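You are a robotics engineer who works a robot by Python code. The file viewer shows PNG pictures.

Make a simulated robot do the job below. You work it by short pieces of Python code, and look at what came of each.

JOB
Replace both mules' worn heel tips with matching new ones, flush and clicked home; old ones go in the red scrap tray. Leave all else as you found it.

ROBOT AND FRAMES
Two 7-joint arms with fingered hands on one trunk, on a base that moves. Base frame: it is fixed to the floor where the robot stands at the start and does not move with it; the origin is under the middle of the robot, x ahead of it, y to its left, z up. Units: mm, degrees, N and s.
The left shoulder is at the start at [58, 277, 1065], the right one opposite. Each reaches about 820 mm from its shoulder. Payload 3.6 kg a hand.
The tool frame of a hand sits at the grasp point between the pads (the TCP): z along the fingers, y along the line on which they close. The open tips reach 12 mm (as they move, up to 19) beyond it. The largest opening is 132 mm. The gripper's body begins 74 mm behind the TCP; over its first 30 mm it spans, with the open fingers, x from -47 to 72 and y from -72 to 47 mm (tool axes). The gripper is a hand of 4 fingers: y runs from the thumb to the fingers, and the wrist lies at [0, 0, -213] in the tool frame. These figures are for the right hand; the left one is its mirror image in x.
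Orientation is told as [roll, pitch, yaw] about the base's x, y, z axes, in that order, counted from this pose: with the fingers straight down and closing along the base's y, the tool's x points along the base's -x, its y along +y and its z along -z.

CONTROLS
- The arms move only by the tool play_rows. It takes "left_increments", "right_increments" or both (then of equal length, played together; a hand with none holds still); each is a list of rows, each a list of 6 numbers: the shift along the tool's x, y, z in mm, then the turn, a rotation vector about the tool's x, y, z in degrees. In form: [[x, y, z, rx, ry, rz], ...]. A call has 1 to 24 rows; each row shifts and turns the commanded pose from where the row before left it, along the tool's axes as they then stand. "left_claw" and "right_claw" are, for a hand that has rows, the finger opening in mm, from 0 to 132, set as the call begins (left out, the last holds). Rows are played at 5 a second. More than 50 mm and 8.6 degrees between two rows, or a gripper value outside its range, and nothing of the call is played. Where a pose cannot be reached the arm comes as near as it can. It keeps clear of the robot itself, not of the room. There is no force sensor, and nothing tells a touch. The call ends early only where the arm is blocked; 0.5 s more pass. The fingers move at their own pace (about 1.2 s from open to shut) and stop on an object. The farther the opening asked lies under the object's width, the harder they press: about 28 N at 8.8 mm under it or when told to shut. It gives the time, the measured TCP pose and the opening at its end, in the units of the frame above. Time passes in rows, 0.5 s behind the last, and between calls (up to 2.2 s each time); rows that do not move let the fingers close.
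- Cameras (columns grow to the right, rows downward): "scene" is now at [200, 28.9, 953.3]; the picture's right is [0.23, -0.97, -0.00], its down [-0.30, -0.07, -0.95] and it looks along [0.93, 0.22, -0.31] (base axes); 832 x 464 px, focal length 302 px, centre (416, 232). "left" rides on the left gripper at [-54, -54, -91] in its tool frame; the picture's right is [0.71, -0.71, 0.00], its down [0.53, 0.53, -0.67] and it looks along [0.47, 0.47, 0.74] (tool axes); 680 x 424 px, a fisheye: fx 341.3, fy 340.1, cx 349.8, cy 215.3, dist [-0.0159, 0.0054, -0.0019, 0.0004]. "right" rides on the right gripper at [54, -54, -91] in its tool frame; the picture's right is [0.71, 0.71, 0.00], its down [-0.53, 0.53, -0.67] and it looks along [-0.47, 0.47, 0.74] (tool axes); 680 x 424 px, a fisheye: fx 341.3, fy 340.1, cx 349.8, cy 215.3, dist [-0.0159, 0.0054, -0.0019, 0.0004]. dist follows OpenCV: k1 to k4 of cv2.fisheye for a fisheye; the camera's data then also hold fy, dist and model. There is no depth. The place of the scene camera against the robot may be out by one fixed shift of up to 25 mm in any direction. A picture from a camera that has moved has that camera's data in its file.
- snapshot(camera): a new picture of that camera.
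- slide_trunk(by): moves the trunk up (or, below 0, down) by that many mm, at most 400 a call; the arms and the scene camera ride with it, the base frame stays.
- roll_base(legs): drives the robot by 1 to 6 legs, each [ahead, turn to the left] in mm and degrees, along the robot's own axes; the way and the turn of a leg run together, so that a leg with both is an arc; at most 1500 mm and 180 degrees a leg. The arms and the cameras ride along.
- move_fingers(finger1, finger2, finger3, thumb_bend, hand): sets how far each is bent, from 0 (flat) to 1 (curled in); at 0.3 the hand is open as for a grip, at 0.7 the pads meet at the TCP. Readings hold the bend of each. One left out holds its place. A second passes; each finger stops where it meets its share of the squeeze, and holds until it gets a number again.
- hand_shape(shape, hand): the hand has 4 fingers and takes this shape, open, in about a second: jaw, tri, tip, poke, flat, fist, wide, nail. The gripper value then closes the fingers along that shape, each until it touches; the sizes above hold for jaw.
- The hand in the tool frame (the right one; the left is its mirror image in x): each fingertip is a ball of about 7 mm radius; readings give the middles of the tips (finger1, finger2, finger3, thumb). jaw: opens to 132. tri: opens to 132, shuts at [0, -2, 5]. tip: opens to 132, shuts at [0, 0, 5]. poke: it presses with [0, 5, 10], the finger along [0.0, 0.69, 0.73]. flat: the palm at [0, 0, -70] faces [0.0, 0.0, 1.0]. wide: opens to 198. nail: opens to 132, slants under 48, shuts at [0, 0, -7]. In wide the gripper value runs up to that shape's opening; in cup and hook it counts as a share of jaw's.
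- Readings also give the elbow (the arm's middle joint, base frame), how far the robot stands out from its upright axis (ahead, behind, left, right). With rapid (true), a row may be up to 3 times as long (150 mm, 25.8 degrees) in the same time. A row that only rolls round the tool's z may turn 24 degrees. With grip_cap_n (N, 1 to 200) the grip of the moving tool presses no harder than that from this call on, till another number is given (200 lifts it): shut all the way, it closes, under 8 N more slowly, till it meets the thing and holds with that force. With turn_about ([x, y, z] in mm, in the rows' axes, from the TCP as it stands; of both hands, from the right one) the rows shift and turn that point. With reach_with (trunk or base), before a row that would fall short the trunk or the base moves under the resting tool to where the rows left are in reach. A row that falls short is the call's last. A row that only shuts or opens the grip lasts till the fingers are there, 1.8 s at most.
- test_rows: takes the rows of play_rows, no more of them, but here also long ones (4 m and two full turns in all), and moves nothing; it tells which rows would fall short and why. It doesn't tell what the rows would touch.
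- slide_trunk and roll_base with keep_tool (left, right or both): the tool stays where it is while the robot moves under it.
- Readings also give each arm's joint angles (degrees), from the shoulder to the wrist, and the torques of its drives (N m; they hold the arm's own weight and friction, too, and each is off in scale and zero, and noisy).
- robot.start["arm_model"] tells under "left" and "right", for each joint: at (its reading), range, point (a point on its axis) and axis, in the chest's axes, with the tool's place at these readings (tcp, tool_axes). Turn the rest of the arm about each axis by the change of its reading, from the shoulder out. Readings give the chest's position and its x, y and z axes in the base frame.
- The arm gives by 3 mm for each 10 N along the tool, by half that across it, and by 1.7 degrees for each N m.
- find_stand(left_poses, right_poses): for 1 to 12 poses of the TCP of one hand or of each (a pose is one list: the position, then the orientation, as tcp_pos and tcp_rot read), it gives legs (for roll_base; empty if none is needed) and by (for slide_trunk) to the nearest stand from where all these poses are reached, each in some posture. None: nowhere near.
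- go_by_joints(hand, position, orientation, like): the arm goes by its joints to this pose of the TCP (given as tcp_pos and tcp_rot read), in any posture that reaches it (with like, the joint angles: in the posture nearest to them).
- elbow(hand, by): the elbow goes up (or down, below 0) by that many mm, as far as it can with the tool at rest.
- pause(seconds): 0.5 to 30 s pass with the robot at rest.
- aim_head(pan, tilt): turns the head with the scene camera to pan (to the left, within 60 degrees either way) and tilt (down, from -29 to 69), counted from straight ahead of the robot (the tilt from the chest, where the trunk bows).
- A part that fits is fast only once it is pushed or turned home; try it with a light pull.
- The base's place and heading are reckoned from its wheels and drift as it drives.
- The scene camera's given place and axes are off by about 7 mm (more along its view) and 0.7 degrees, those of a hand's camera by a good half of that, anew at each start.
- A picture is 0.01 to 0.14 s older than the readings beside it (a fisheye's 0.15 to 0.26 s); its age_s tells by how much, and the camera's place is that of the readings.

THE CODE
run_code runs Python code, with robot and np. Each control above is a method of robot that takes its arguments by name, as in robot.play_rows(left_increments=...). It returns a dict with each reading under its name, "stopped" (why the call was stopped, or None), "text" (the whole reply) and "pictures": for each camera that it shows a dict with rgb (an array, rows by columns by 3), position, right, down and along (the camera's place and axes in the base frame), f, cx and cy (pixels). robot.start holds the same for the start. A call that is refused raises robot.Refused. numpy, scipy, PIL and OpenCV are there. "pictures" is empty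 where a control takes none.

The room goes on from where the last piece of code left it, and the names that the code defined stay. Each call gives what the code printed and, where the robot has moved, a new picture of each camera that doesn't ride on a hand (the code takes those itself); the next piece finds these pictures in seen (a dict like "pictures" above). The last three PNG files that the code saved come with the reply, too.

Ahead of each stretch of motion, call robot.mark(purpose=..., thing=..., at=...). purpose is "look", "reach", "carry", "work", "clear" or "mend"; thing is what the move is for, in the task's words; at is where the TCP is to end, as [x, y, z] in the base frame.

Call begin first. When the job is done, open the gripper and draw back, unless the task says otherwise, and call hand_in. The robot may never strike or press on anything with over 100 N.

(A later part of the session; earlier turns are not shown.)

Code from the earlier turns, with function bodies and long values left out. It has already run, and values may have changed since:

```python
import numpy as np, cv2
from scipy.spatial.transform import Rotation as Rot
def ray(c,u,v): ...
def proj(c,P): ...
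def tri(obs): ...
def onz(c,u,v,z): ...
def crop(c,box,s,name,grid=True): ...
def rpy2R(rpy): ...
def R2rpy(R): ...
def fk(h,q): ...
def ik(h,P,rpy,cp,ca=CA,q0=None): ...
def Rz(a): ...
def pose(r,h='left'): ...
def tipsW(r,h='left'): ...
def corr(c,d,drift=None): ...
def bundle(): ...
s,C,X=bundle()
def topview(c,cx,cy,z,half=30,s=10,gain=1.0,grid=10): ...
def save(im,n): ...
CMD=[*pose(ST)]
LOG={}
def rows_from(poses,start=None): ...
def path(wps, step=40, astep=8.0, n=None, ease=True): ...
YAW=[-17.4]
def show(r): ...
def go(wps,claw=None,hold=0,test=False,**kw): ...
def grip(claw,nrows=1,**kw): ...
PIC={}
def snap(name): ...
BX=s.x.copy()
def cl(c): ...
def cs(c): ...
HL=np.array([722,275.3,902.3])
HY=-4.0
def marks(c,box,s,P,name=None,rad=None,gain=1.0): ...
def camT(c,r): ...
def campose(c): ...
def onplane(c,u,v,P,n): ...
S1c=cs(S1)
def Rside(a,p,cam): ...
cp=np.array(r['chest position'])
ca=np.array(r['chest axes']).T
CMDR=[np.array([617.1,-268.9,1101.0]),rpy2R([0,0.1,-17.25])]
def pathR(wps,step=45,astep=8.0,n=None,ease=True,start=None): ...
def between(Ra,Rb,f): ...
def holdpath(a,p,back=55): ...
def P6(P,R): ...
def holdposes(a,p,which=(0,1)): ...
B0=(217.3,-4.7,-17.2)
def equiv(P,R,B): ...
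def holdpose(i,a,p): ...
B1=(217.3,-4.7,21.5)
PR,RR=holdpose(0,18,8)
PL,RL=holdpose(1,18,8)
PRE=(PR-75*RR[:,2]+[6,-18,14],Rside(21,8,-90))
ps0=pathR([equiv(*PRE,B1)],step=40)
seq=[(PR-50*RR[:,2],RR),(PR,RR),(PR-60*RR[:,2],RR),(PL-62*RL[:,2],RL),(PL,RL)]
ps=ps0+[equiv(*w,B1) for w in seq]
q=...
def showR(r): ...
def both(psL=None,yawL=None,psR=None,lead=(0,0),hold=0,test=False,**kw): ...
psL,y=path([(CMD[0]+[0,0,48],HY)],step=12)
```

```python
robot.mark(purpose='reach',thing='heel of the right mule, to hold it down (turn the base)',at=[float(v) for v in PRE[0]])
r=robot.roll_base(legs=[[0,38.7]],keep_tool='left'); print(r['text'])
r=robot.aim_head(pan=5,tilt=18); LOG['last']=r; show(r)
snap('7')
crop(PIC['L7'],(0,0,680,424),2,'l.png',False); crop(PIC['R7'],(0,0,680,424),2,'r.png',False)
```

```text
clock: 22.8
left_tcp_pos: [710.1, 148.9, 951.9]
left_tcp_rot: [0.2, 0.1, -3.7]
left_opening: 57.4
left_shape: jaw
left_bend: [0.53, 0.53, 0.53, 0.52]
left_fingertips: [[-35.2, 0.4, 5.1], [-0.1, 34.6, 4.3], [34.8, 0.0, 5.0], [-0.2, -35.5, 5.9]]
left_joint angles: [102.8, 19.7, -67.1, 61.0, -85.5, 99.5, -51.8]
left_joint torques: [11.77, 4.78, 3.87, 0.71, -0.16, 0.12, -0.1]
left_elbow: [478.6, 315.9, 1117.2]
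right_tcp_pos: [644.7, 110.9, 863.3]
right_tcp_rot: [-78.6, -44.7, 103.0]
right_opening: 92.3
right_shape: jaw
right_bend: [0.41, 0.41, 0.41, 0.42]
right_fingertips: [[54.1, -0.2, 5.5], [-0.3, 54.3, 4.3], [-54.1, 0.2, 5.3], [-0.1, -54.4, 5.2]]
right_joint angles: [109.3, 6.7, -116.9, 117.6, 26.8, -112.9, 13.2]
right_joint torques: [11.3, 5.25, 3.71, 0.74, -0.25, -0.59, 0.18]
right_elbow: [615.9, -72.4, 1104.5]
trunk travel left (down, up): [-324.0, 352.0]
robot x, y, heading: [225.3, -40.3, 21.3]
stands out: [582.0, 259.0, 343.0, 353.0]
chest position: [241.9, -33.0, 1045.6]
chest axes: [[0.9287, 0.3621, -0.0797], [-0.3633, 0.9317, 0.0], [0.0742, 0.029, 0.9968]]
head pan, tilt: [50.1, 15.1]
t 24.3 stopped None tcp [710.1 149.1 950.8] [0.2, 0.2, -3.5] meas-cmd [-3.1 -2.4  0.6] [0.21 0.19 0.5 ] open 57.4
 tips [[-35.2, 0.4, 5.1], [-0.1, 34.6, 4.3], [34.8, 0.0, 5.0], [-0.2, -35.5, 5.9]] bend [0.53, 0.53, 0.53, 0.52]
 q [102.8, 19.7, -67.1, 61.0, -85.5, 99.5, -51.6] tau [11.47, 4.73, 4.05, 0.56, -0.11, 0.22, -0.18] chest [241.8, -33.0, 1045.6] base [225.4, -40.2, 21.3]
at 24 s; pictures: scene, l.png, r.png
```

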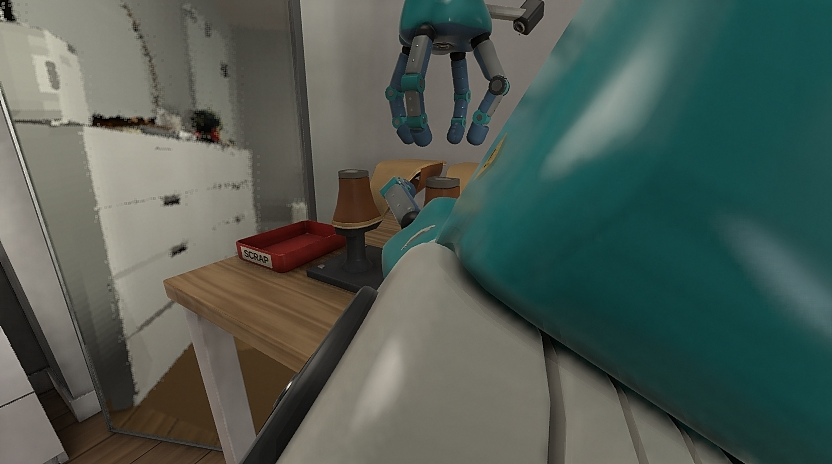

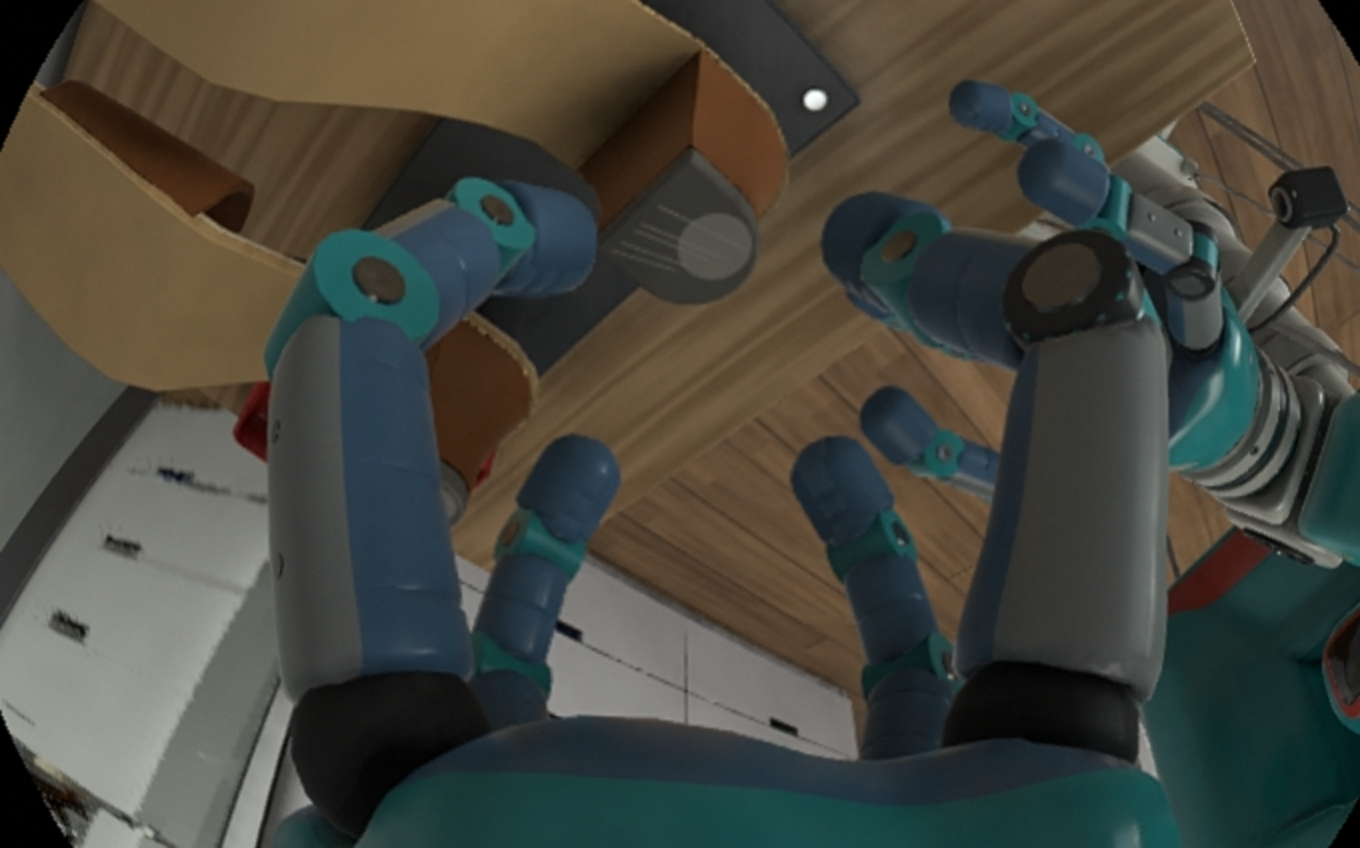

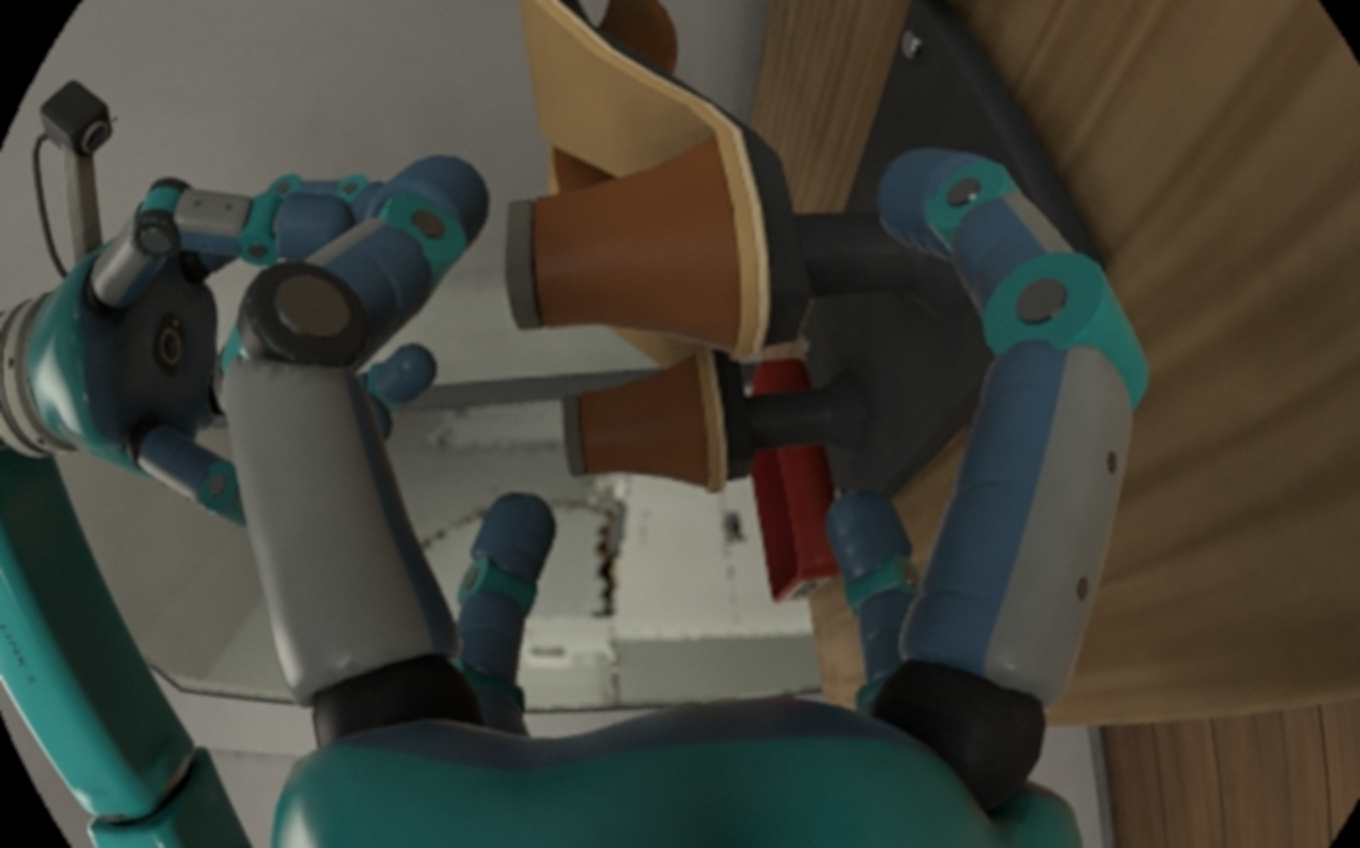

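```python
def dshape(c,yaw,W=30.,Ln=31.,n=25):
    th=np.linspace(np.pi/2,3*np.pi/2,n); x0=-Ln/2+W/2
    xy=np.vstack([[Ln/2,W/2],np.c_[x0+W/2*np.cos(th),W/2*np.sin(th)],[Ln/2,-W/2],[Ln/2,W/2]])
    return np.array(c)+np.c_[xy,np.zeros(len(xy))]@Rz(yaw).T
def overlay(c,box,s,curves,name=None,gain=1.3,cols=None):
    im=crop(c,box,s,None); im=np.clip(255*(im/255.)**(1/gain),0,255).astype(np.uint8)
    for i,Q in enumerate(curves):
        uv=(proj(c,Q)-box[:2]+.5)*s-.5
        cv2.polylines(im,[(uv*16).astype(np.int32)],False,(cols or [(255,0,255),(0,255,255),(0,255,0),(255,255,0)]*9)[i],1,cv2.LINE_AA,4)
    if name: save(im,name)
    return im
def cr(c): return corr(c,BX[12:18])
save(np.hstack([topview(cl(PIC['L6']),713,152,902.3,gain=1.4),topview(cl(PIC['L7']),713,152,902.3,gain=1.4)]),'a.png')
for k in '67': print(k,campose(PIC['L'+k])[0],R2rpy(campose(PIC['L'+k])[1]),PIC['r'+k]['left_tcp_pos'])
H=np.array([713,151.5,902.3])
overlay(cr(PIC['R7']),(220,40,480,270),5,[dshape(H,HY),dshape(H-[0,0,8],HY),dshape(HL,HY),dshape(HL-[0,0,8],HY),np.array([[712,151,770],[712,151,842]])],'b.png')
r=LOG['last']; CMD[0]=(campose(PIC['L7'])[0]+pose(r)[0])/2; CMD[1]=between(campose(PIC['L7'])[1],pose(r)[1],.5)
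CMDR[0],CMDR[1]=pose(r,'right'); showR(r); print(PRE[0],R2rpy(PRE[1]))
print(proj(cr(PIC['R7']),tipsW(r,'right')),proj(cl(PIC['L7']),tipsW(r,'right')))
marks(cl(PIC['L7']),(400,20,600,270),4,tipsW(r,'right'),'c.png',7)
ps=pathR([(PR-50*RR[:,2],RR),(PR,RR)],step=18)
both(psR=ps,test=True)
```

```text
6 [712.75 151.82 950.64] [-0.01 -0.05 -3.75] [713.3, 152.2, 951.5]
7 [710.95 148.55 950.89] [ 0.08  0.12 -3.61] [710.1, 149.1, 950.8]
R tcp [645.2 110.6 863.5] [-78.8, -44.6, 103.0] meas-cmd [0. 0. 0.] [0. 0. 0.] open 92.3 elbow [613.9, -73.2, 1106.0]
 tips [[54.1, -0.2, 5.5], [-0.3, 54.3, 4.3], [-54.1, 0.2, 5.3], [-0.1, -54.4, 5.2]] bend [0.41, 0.41, 0.41, 0.42]
 q [109.3, 6.7, -116.9, 117.6, 26.7, -112.8, 13.2] tau [10.96, 4.97, 3.83, 0.58, -0.23, -0.66, 0.17]
[644.66 109.02 863.13] [-78.76 -44.45 103.08]
[[451.84 100.98]
 [422.69 259.44]
 [258.77 257.29]
 [219.33 104.34]] [[483.05  55.53]
 [433.85 145.06]
 [442.59 206.07]
 [519.03  90.56]]
6 every row is in reach
right fingertips at the last pose, as now bent (base frame): [[719.0, 113.0, 801.0], [695.0, 186.0, 801.0], [705.0, 189.0, 877.0], [729.0, 116.0, 877.0]]
at 24 s; pictures: scene, a.png, b.png, c.png
```

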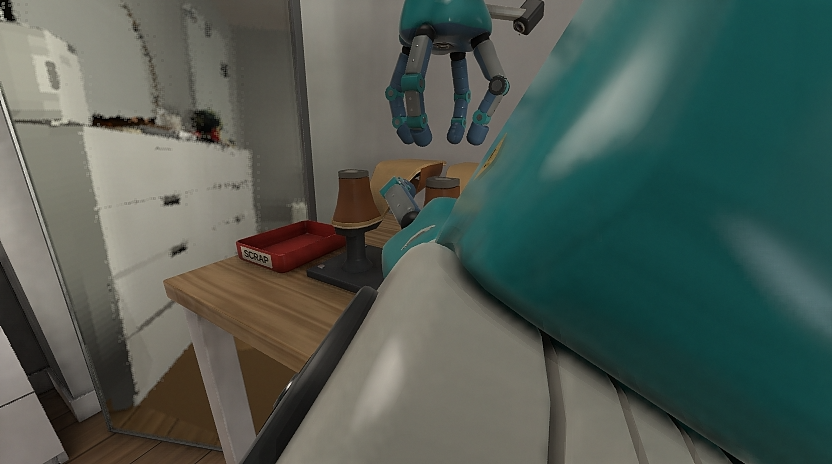

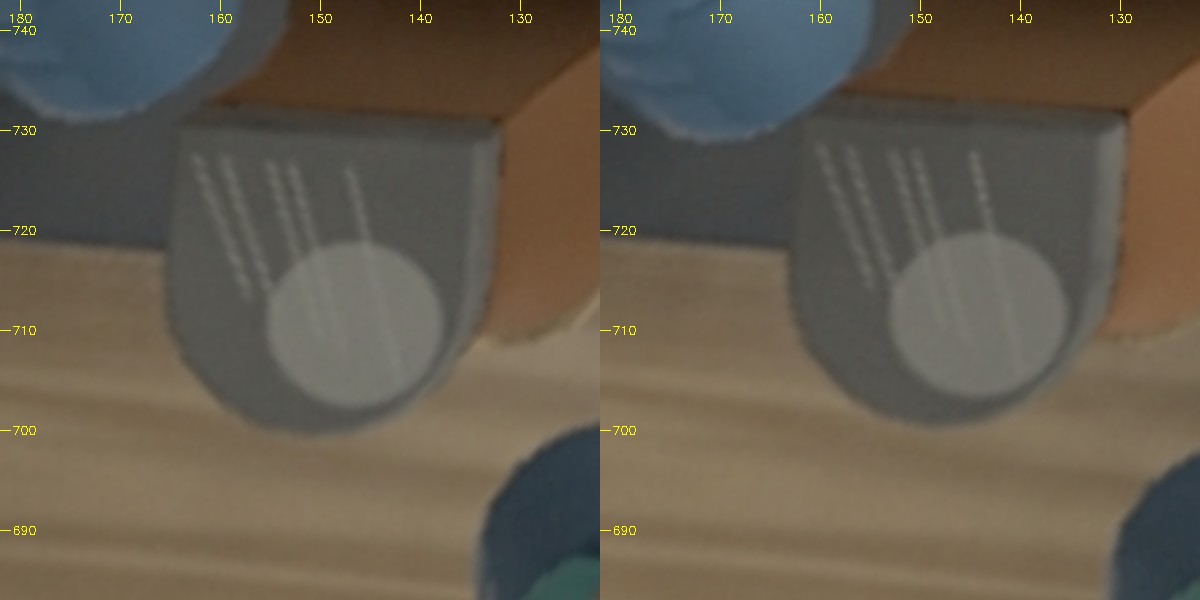

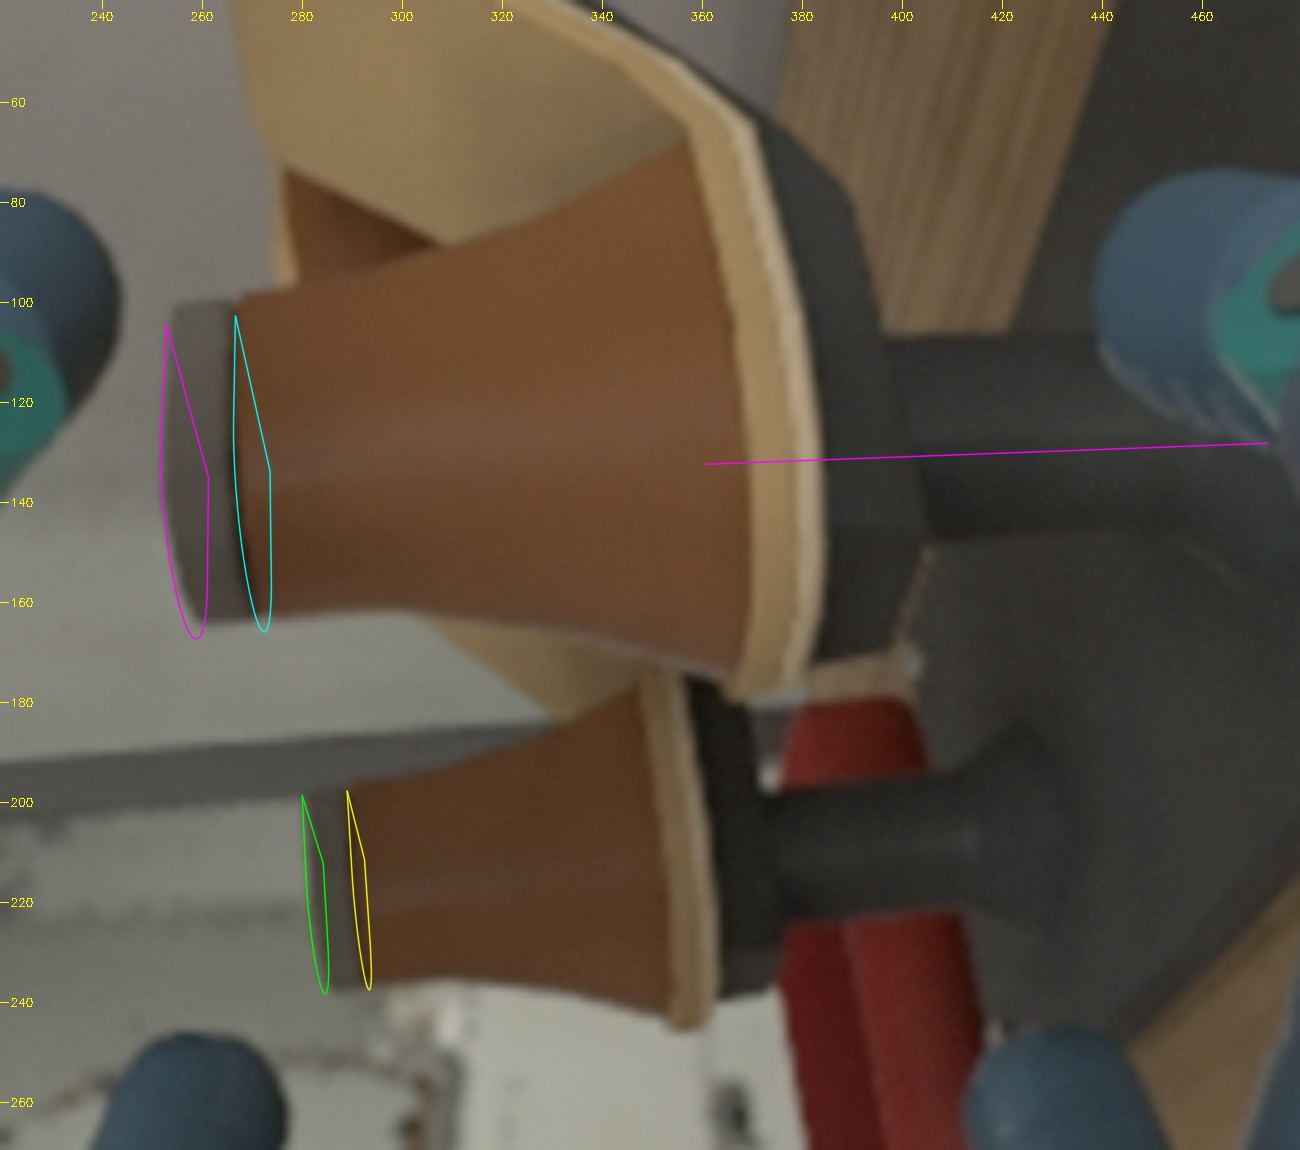

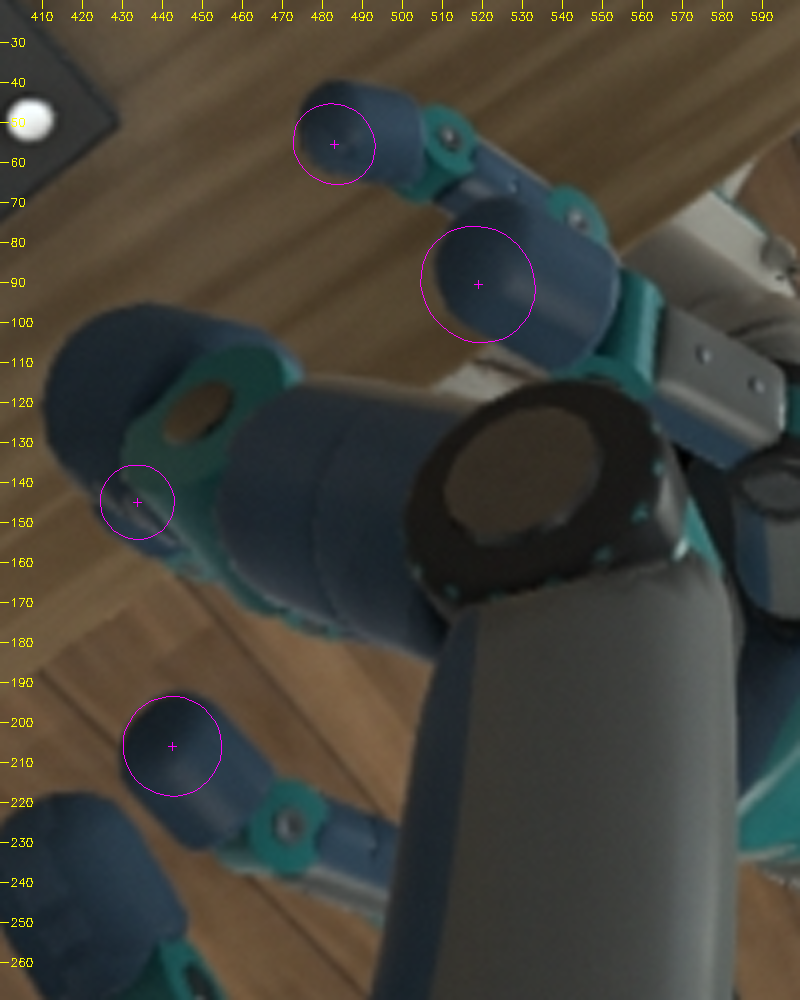

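```python
PR=np.array([715,149.4,838.5])-5*RR[:,2]
robot.mark(purpose='reach',thing='heel of the right mule (right hand) and its worn tip (left hand)',at=[float(v) for v in PR])
psR=pathR([(PR-48*RR[:,2]+[0,0,2],RR),(PR,RR)],step=16)
psL,y=path([([715.5,147.5,935],-3.8),([715.5,147.5,903.2],-3.8)],step=12)
r=both(psL,y,psR,lead=(1,0))
snap('8'); print(campose(PIC['L8'])[0])
crop(PIC['L8'],(0,0,680,424),2,'l.png',False); crop(PIC['R8'],(0,0,680,424),2,'r.png',False)
print(tipsW(r,'right'))
```

```text
t 26.6 stopped None tcp [715.9 148.8 904.4] [0.2, 0.2, -4.1] meas-cmd [0.4 1.3 1.2] [ 0.21  0.19 -0.3 ] open 57.4
 tips [[-35.2, 0.4, 5.1], [-0.1, 34.6, 4.3], [34.8, 0.0, 5.0], [-0.2, -35.5, 5.9]] bend [0.53, 0.53, 0.53, 0.52]
 q [98.9, 18.3, -69.4, 61.4, -88.0, 95.3, -52.1] tau [12.0, 5.08, 4.22, 1.03, -0.09, 0.15, -0.15] chest [241.9, -33.0, 1045.6] base [225.3, -40.2, 21.3]
R tcp [709.4 147.5 840.5] [-78.7, -44.7, 100.3] meas-cmd [-0.89 -0.37  1.3 ] [0.24 0.09 0.26] open 92.3 elbow [621.3, -75.3, 1090.4]
 tips [[54.1, -0.2, 5.5], [-0.3, 54.3, 4.3], [-54.1, 0.2, 5.3], [-0.1, -54.4, 5.2]] bend [0.41, 0.41, 0.41, 0.42]
 q [106.0, 6.6, -119.3, 101.0, 24.0, -100.4, 8.2] tau [12.62, 5.33, 4.1, -0.02, -0.22, -0.72, 0.11]
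[716.82 146.85 902.74]
[[721.51 111.25 801.82]
 [696.24 183.99 802.26]
 [707.44 187.11 877.68]
 [731.47 114.17 877.76]]
at 27 s; pictures: scene, l.png, r.png
```

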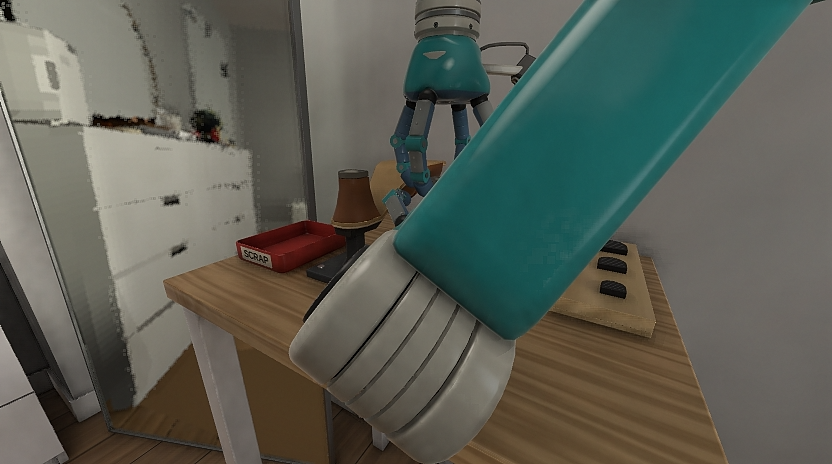

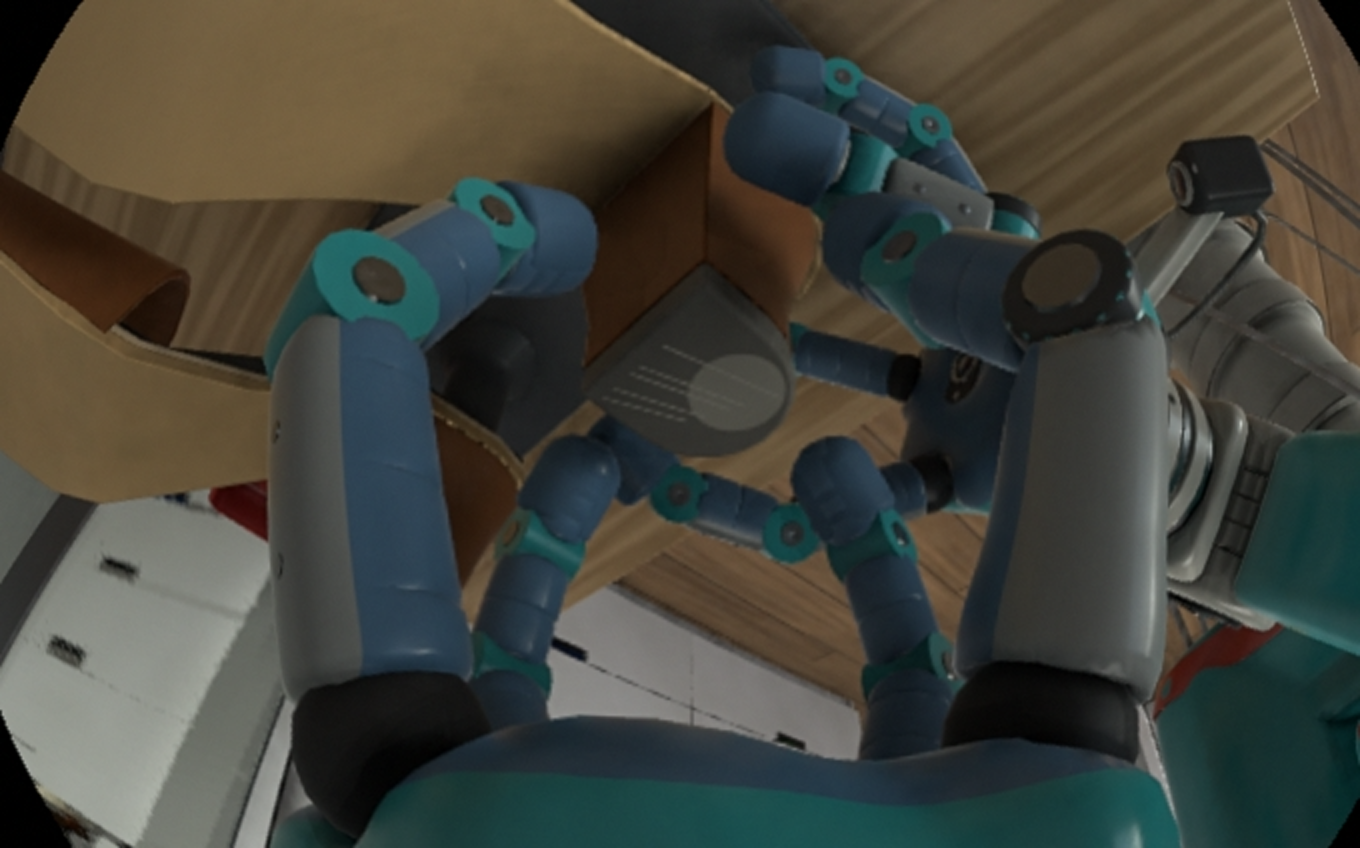

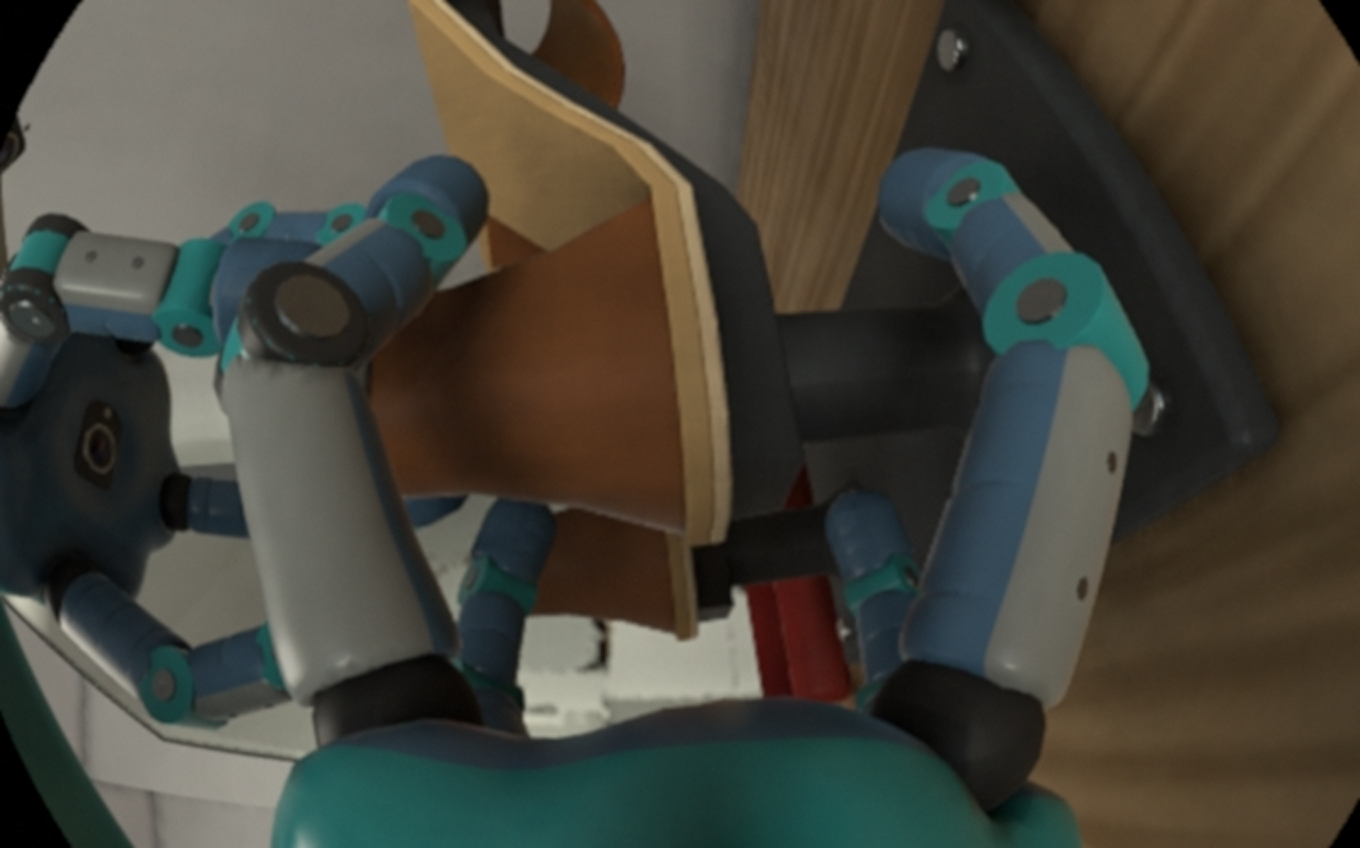

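```python
robot.mark(purpose='work',thing='hold the right mule on its last and grip its worn heel tip',at=[715.5,147.5,903.5])
r=both(hold=1,left_claw=0,right_claw=0)
snap('9'); print(campose(PIC['L9'])[0])
crop(PIC['L9'],(0,0,680,424),2,'l.png',False); crop(PIC['R9'],(0,0,680,424),2,'r.png',False)
print(tipsW(r,'right')); print(tipsW(r))
```

```text
t 28.5 stopped None tcp [716.3 148.  902.7] [0.2, 0.2, -4.0] meas-cmd [ 0.8  0.5 -0.5] [ 0.21  0.19 -0.2 ] open 30.7
 tips [[-19.6, 0.1, 4.9], [-0.2, 22.2, 4.2], [22.4, -0.3, 5.3], [-0.1, -19.3, 3.7]] bend [0.62, 0.61, 0.61, 0.61]
 q [98.8, 18.3, -69.4, 61.4, -88.0, 95.3, -52.1] tau [11.92, 4.92, 4.46, 1.01, -0.21, 0.12, -0.1] chest [241.9, -33.1, 1045.6] base [225.3, -40.2, 21.3]
R tcp [709.2 147.6 840.8] [-78.7, -44.7, 100.3] meas-cmd [-1.09 -0.27  1.6 ] [0.24 0.09 0.26] open 62.6 elbow [621.0, -70.3, 1090.6]
 tips [[30.5, -0.5, 5.7], [0.1, 30.1, 4.8], [-36.9, 0.3, 5.0], [-0.3, -42.4, 5.3]] bend [0.56, 0.56, 0.52, 0.48]
 q [106.1, 6.7, -119.2, 101.0, 24.0, -100.5, 8.2] tau [11.84, 4.56, 3.69, -0.16, -0.29, -0.62, 0.18]
[714.86 146.26 903.13]
[[718.59 127.72 818.9 ]
 [704.21 168.4  819.08]
 [709.12 175.15 865.85]
 [727.55 122.17 869.83]]
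[[735.84 146.75 897.73]
 [718.03 170.15 898.58]
 [693.92 149.28 897.48]
 [715.04 128.75 898.93]]
at 29 s; pictures: scene, l.png, r.png
```

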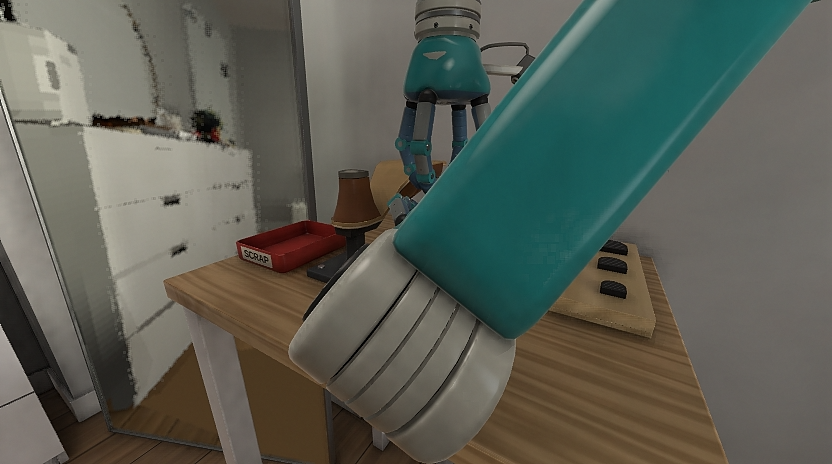

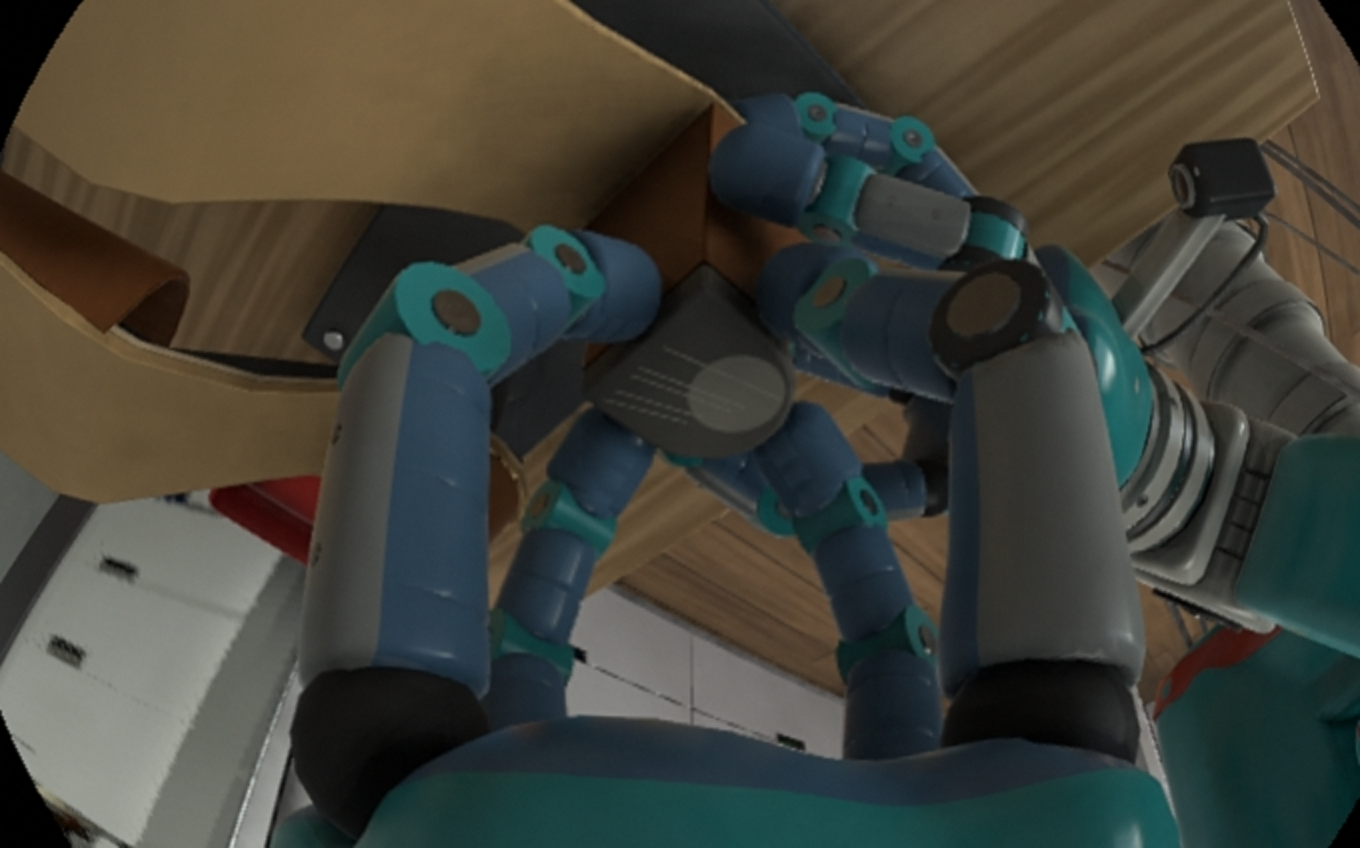

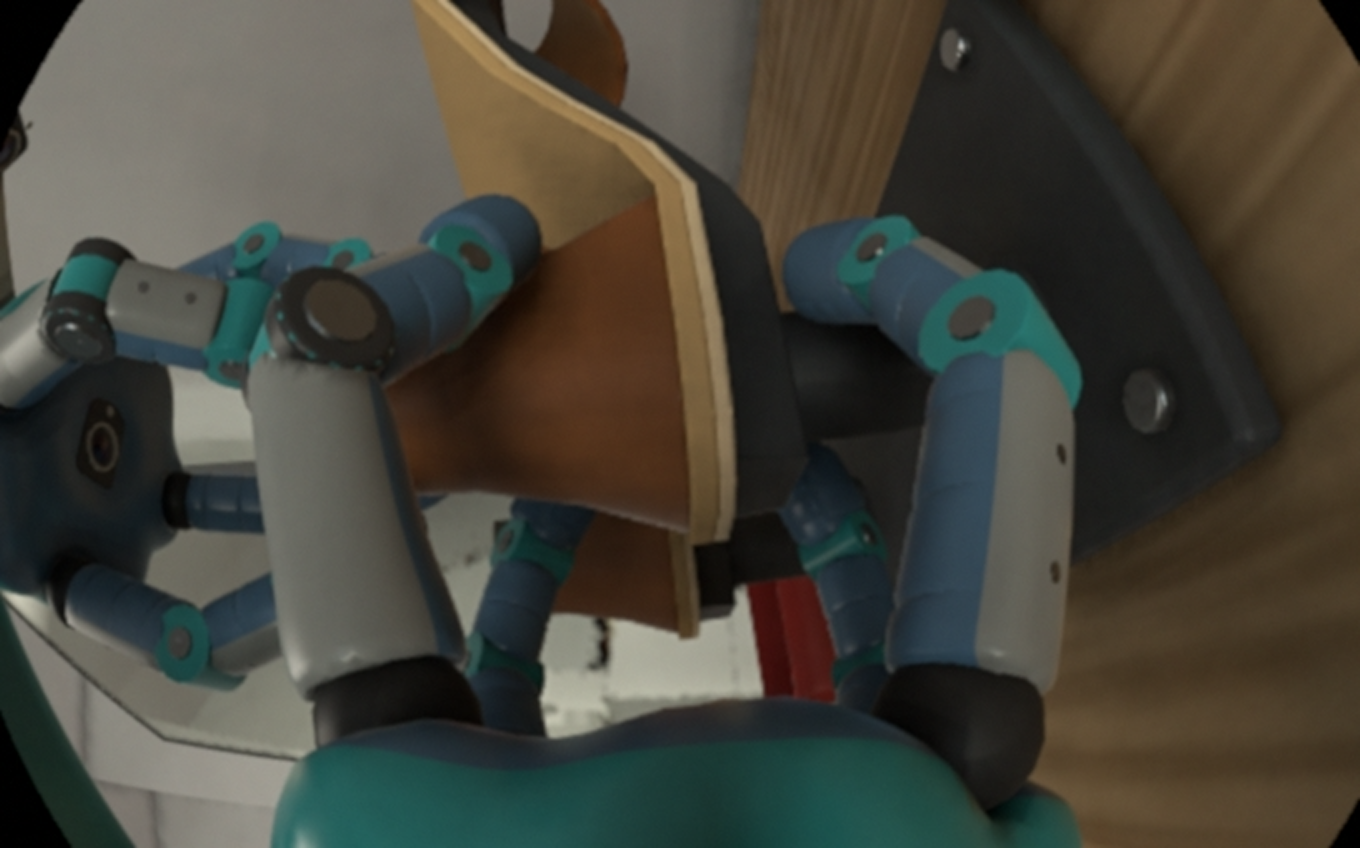

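```python
robot.mark(purpose='work',thing='pull the worn heel tip out of the right mule',at=[715.5,147.5,922])
psL,y=path([(CMD[0]+[0,0.5,18],-3.8)],n=6,ease=False)
r=both(psL,y)
snap('10'); print(campose(PIC['L10'])[0])
crop(PIC['L10'],(0,0,680,424),2,'l.png',False); crop(PIC['R10'],(0,0,680,424),2,'r.png',False)
```

```text
t 30.0 stopped None tcp [715.8 149.8 922.1] [0.1, 0.2, -4.0] meas-cmd [0.3 1.8 0.9] [ 0.11  0.19 -0.2 ] open 29.7
 tips [[-19.1, 0.5, 4.0], [-0.1, 20.8, 4.4], [20.4, -0.2, 4.8], [0.3, -18.9, 3.9]] bend [0.63, 0.62, 0.62, 0.62]
 q [100.5, 18.6, -68.6, 60.5, -87.0, 96.8, -52.7] tau [12.13, 5.19, 3.96, 0.7, -0.09, 0.2, -0.11] chest [241.8, -31.4, 1046.8] base [225.3, -40.2, 21.3]
R tcp [709.9 147.2 837.7] [-78.6, -44.0, 100.1] meas-cmd [-0.39 -0.67 -1.5 ] [-0.46  0.03  0.13] open 55.7 elbow [620.1, -72.3, 1088.8]
 tips [[24.1, 0.3, 3.4], [0.9, 26.0, 4.8], [-35.4, 0.4, 5.1], [-0.1, -38.5, 3.8]] bend [0.6, 0.59, 0.53, 0.5]
 q [105.9, 6.4, -119.3, 100.6, 24.5, -100.6, 7.7] tau [15.63, 5.36, 5.5, -0.74, -1.53, -1.4, 0.44]
[715.53 149.03 921.56]
at 30 s; pictures: scene, l.png, r.png
```

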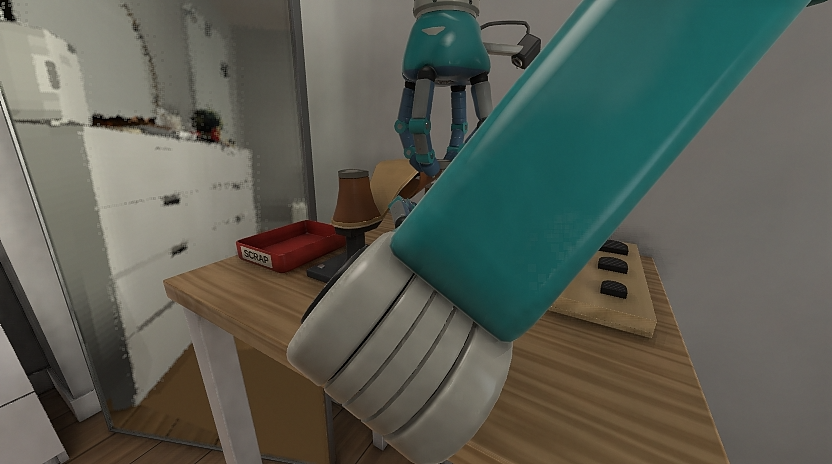

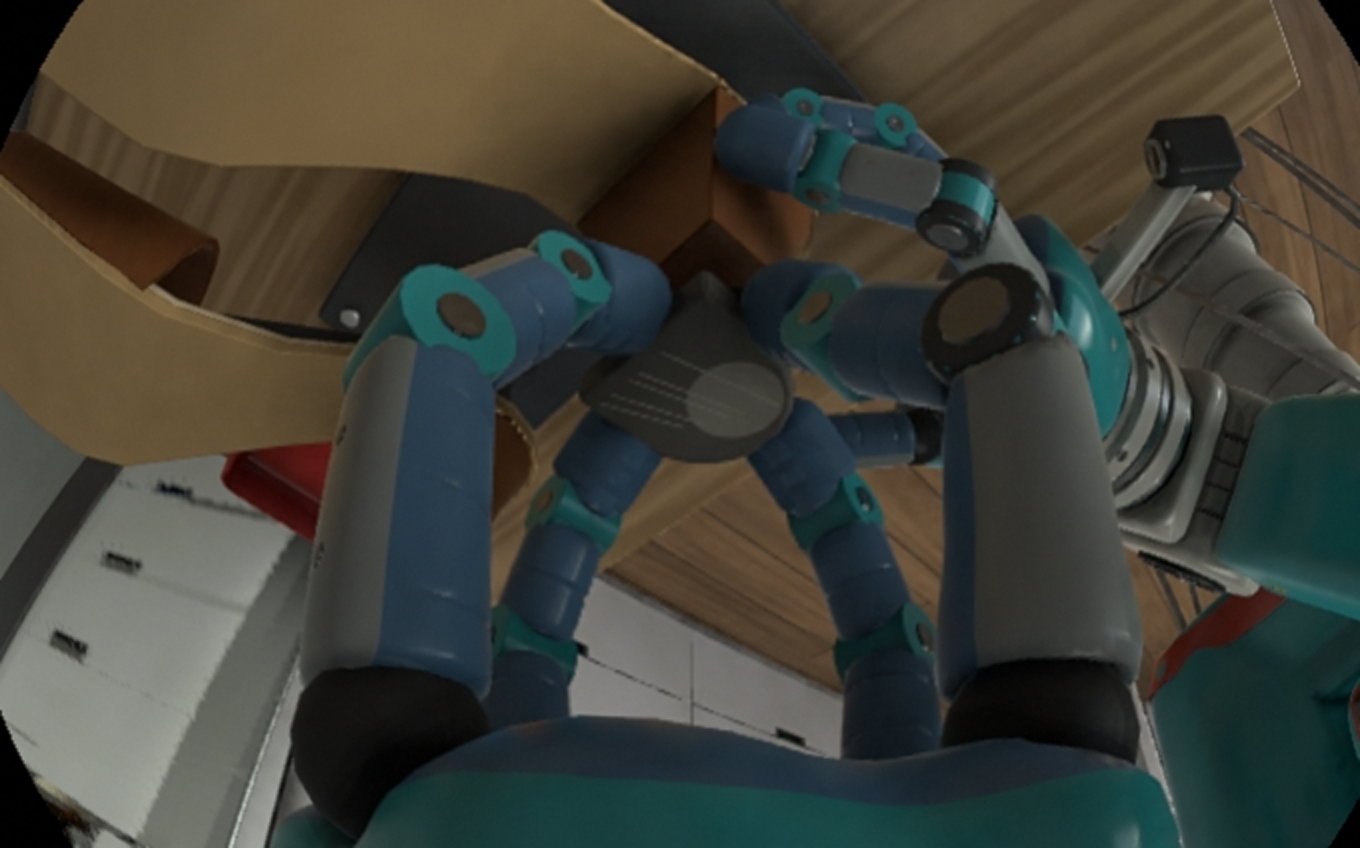

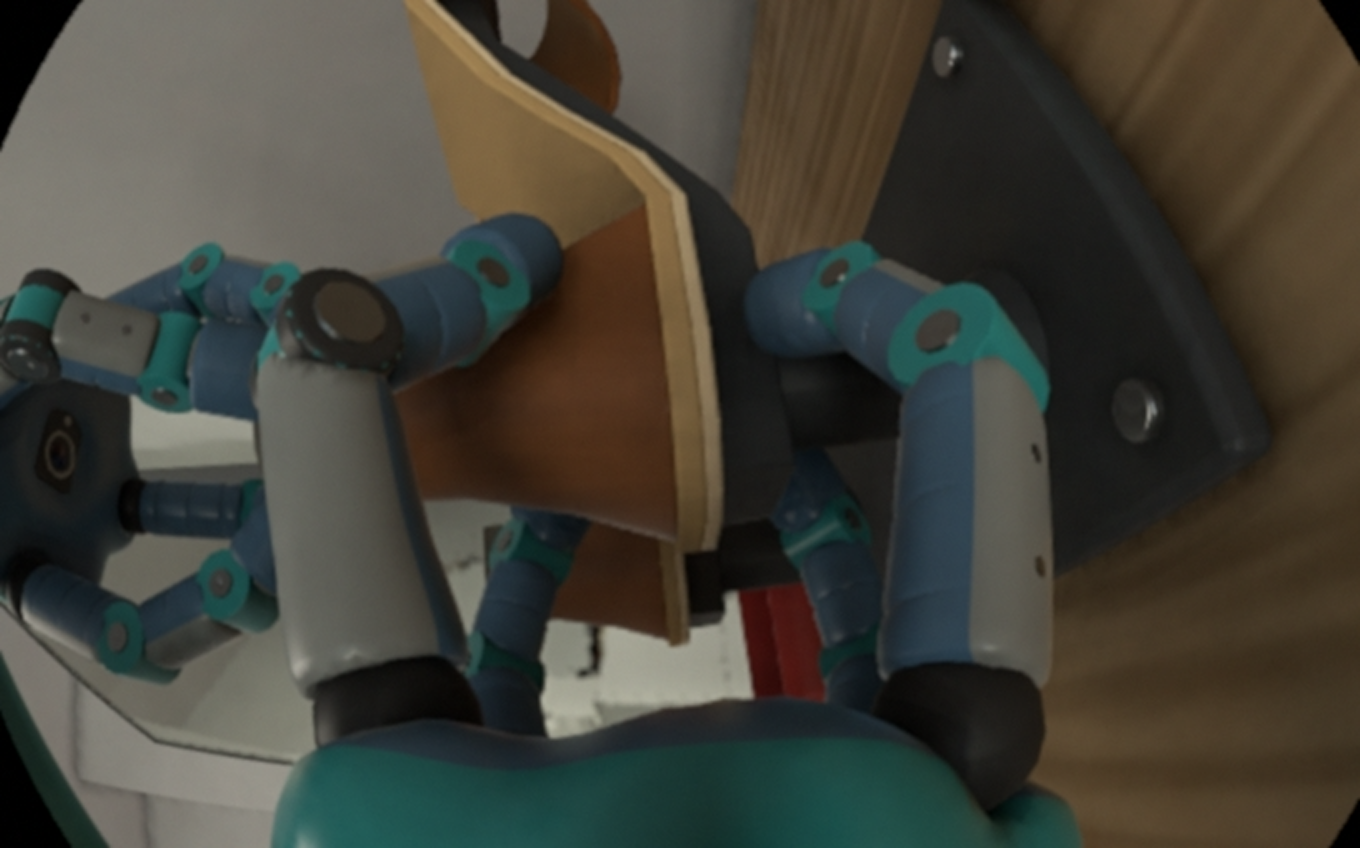

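```python
robot.mark(purpose='carry',thing='worn heel tip to the red scrap tray',at=[738,410,790])
psL,y=path([(CMD[0]+[0,0,44],-3.8)],step=14)
r=both(psL,y)
snap('11'); print(campose(PIC['L11'])[0])
overlay(PIC['L11'],(260,30,440,240),6,[],'a.png',gain=1.6); overlay(PIC['R11'],(0,80,260,360),4,[],'b.png',gain=1.4); overlay(PIC['S11'],(380,80,500,200),8,[],'c.png')
```

```text
t 31.3 stopped None tcp [715.1 150.5 966.1] [0.1, 0.2, -4.0] meas-cmd [-0.4  2.5  0.9] [ 0.11  0.19 -0.2 ] open 29.7
 tips [[-19.1, 0.5, 4.0], [-0.1, 20.8, 4.4], [20.4, -0.2, 4.8], [0.3, -18.9, 3.9]] bend [0.63, 0.62, 0.62, 0.62]
 q [104.7, 18.8, -66.9, 57.7, -84.7, 100.5, -53.9] tau [12.04, 4.72, 4.2, 0.59, -0.15, 0.13, -0.11] chest [241.9, -31.5, 1046.8] base [225.3, -40.3, 21.3]
R tcp [709.9 147.2 837.8] [-78.6, -44.0, 100.1] meas-cmd [-0.39 -0.67 -1.4 ] [-0.46  0.03  0.13] open 55.7 elbow [620.1, -72.3, 1088.8]
 tips [[23.8, 0.4, 3.8], [0.9, 26.0, 4.8], [-35.4, 0.4, 5.1], [-0.1, -38.5, 3.8]] bend [0.6, 0.59, 0.53, 0.5]
 q [105.9, 6.4, -119.3, 100.6, 24.5, -100.6, 7.7] tau [16.01, 5.15, 5.84, -0.91, -1.7, -1.62, 0.46]
[715.98 148.09 964.58]
at 31 s; pictures: scene, a.png, b.png, c.png
```

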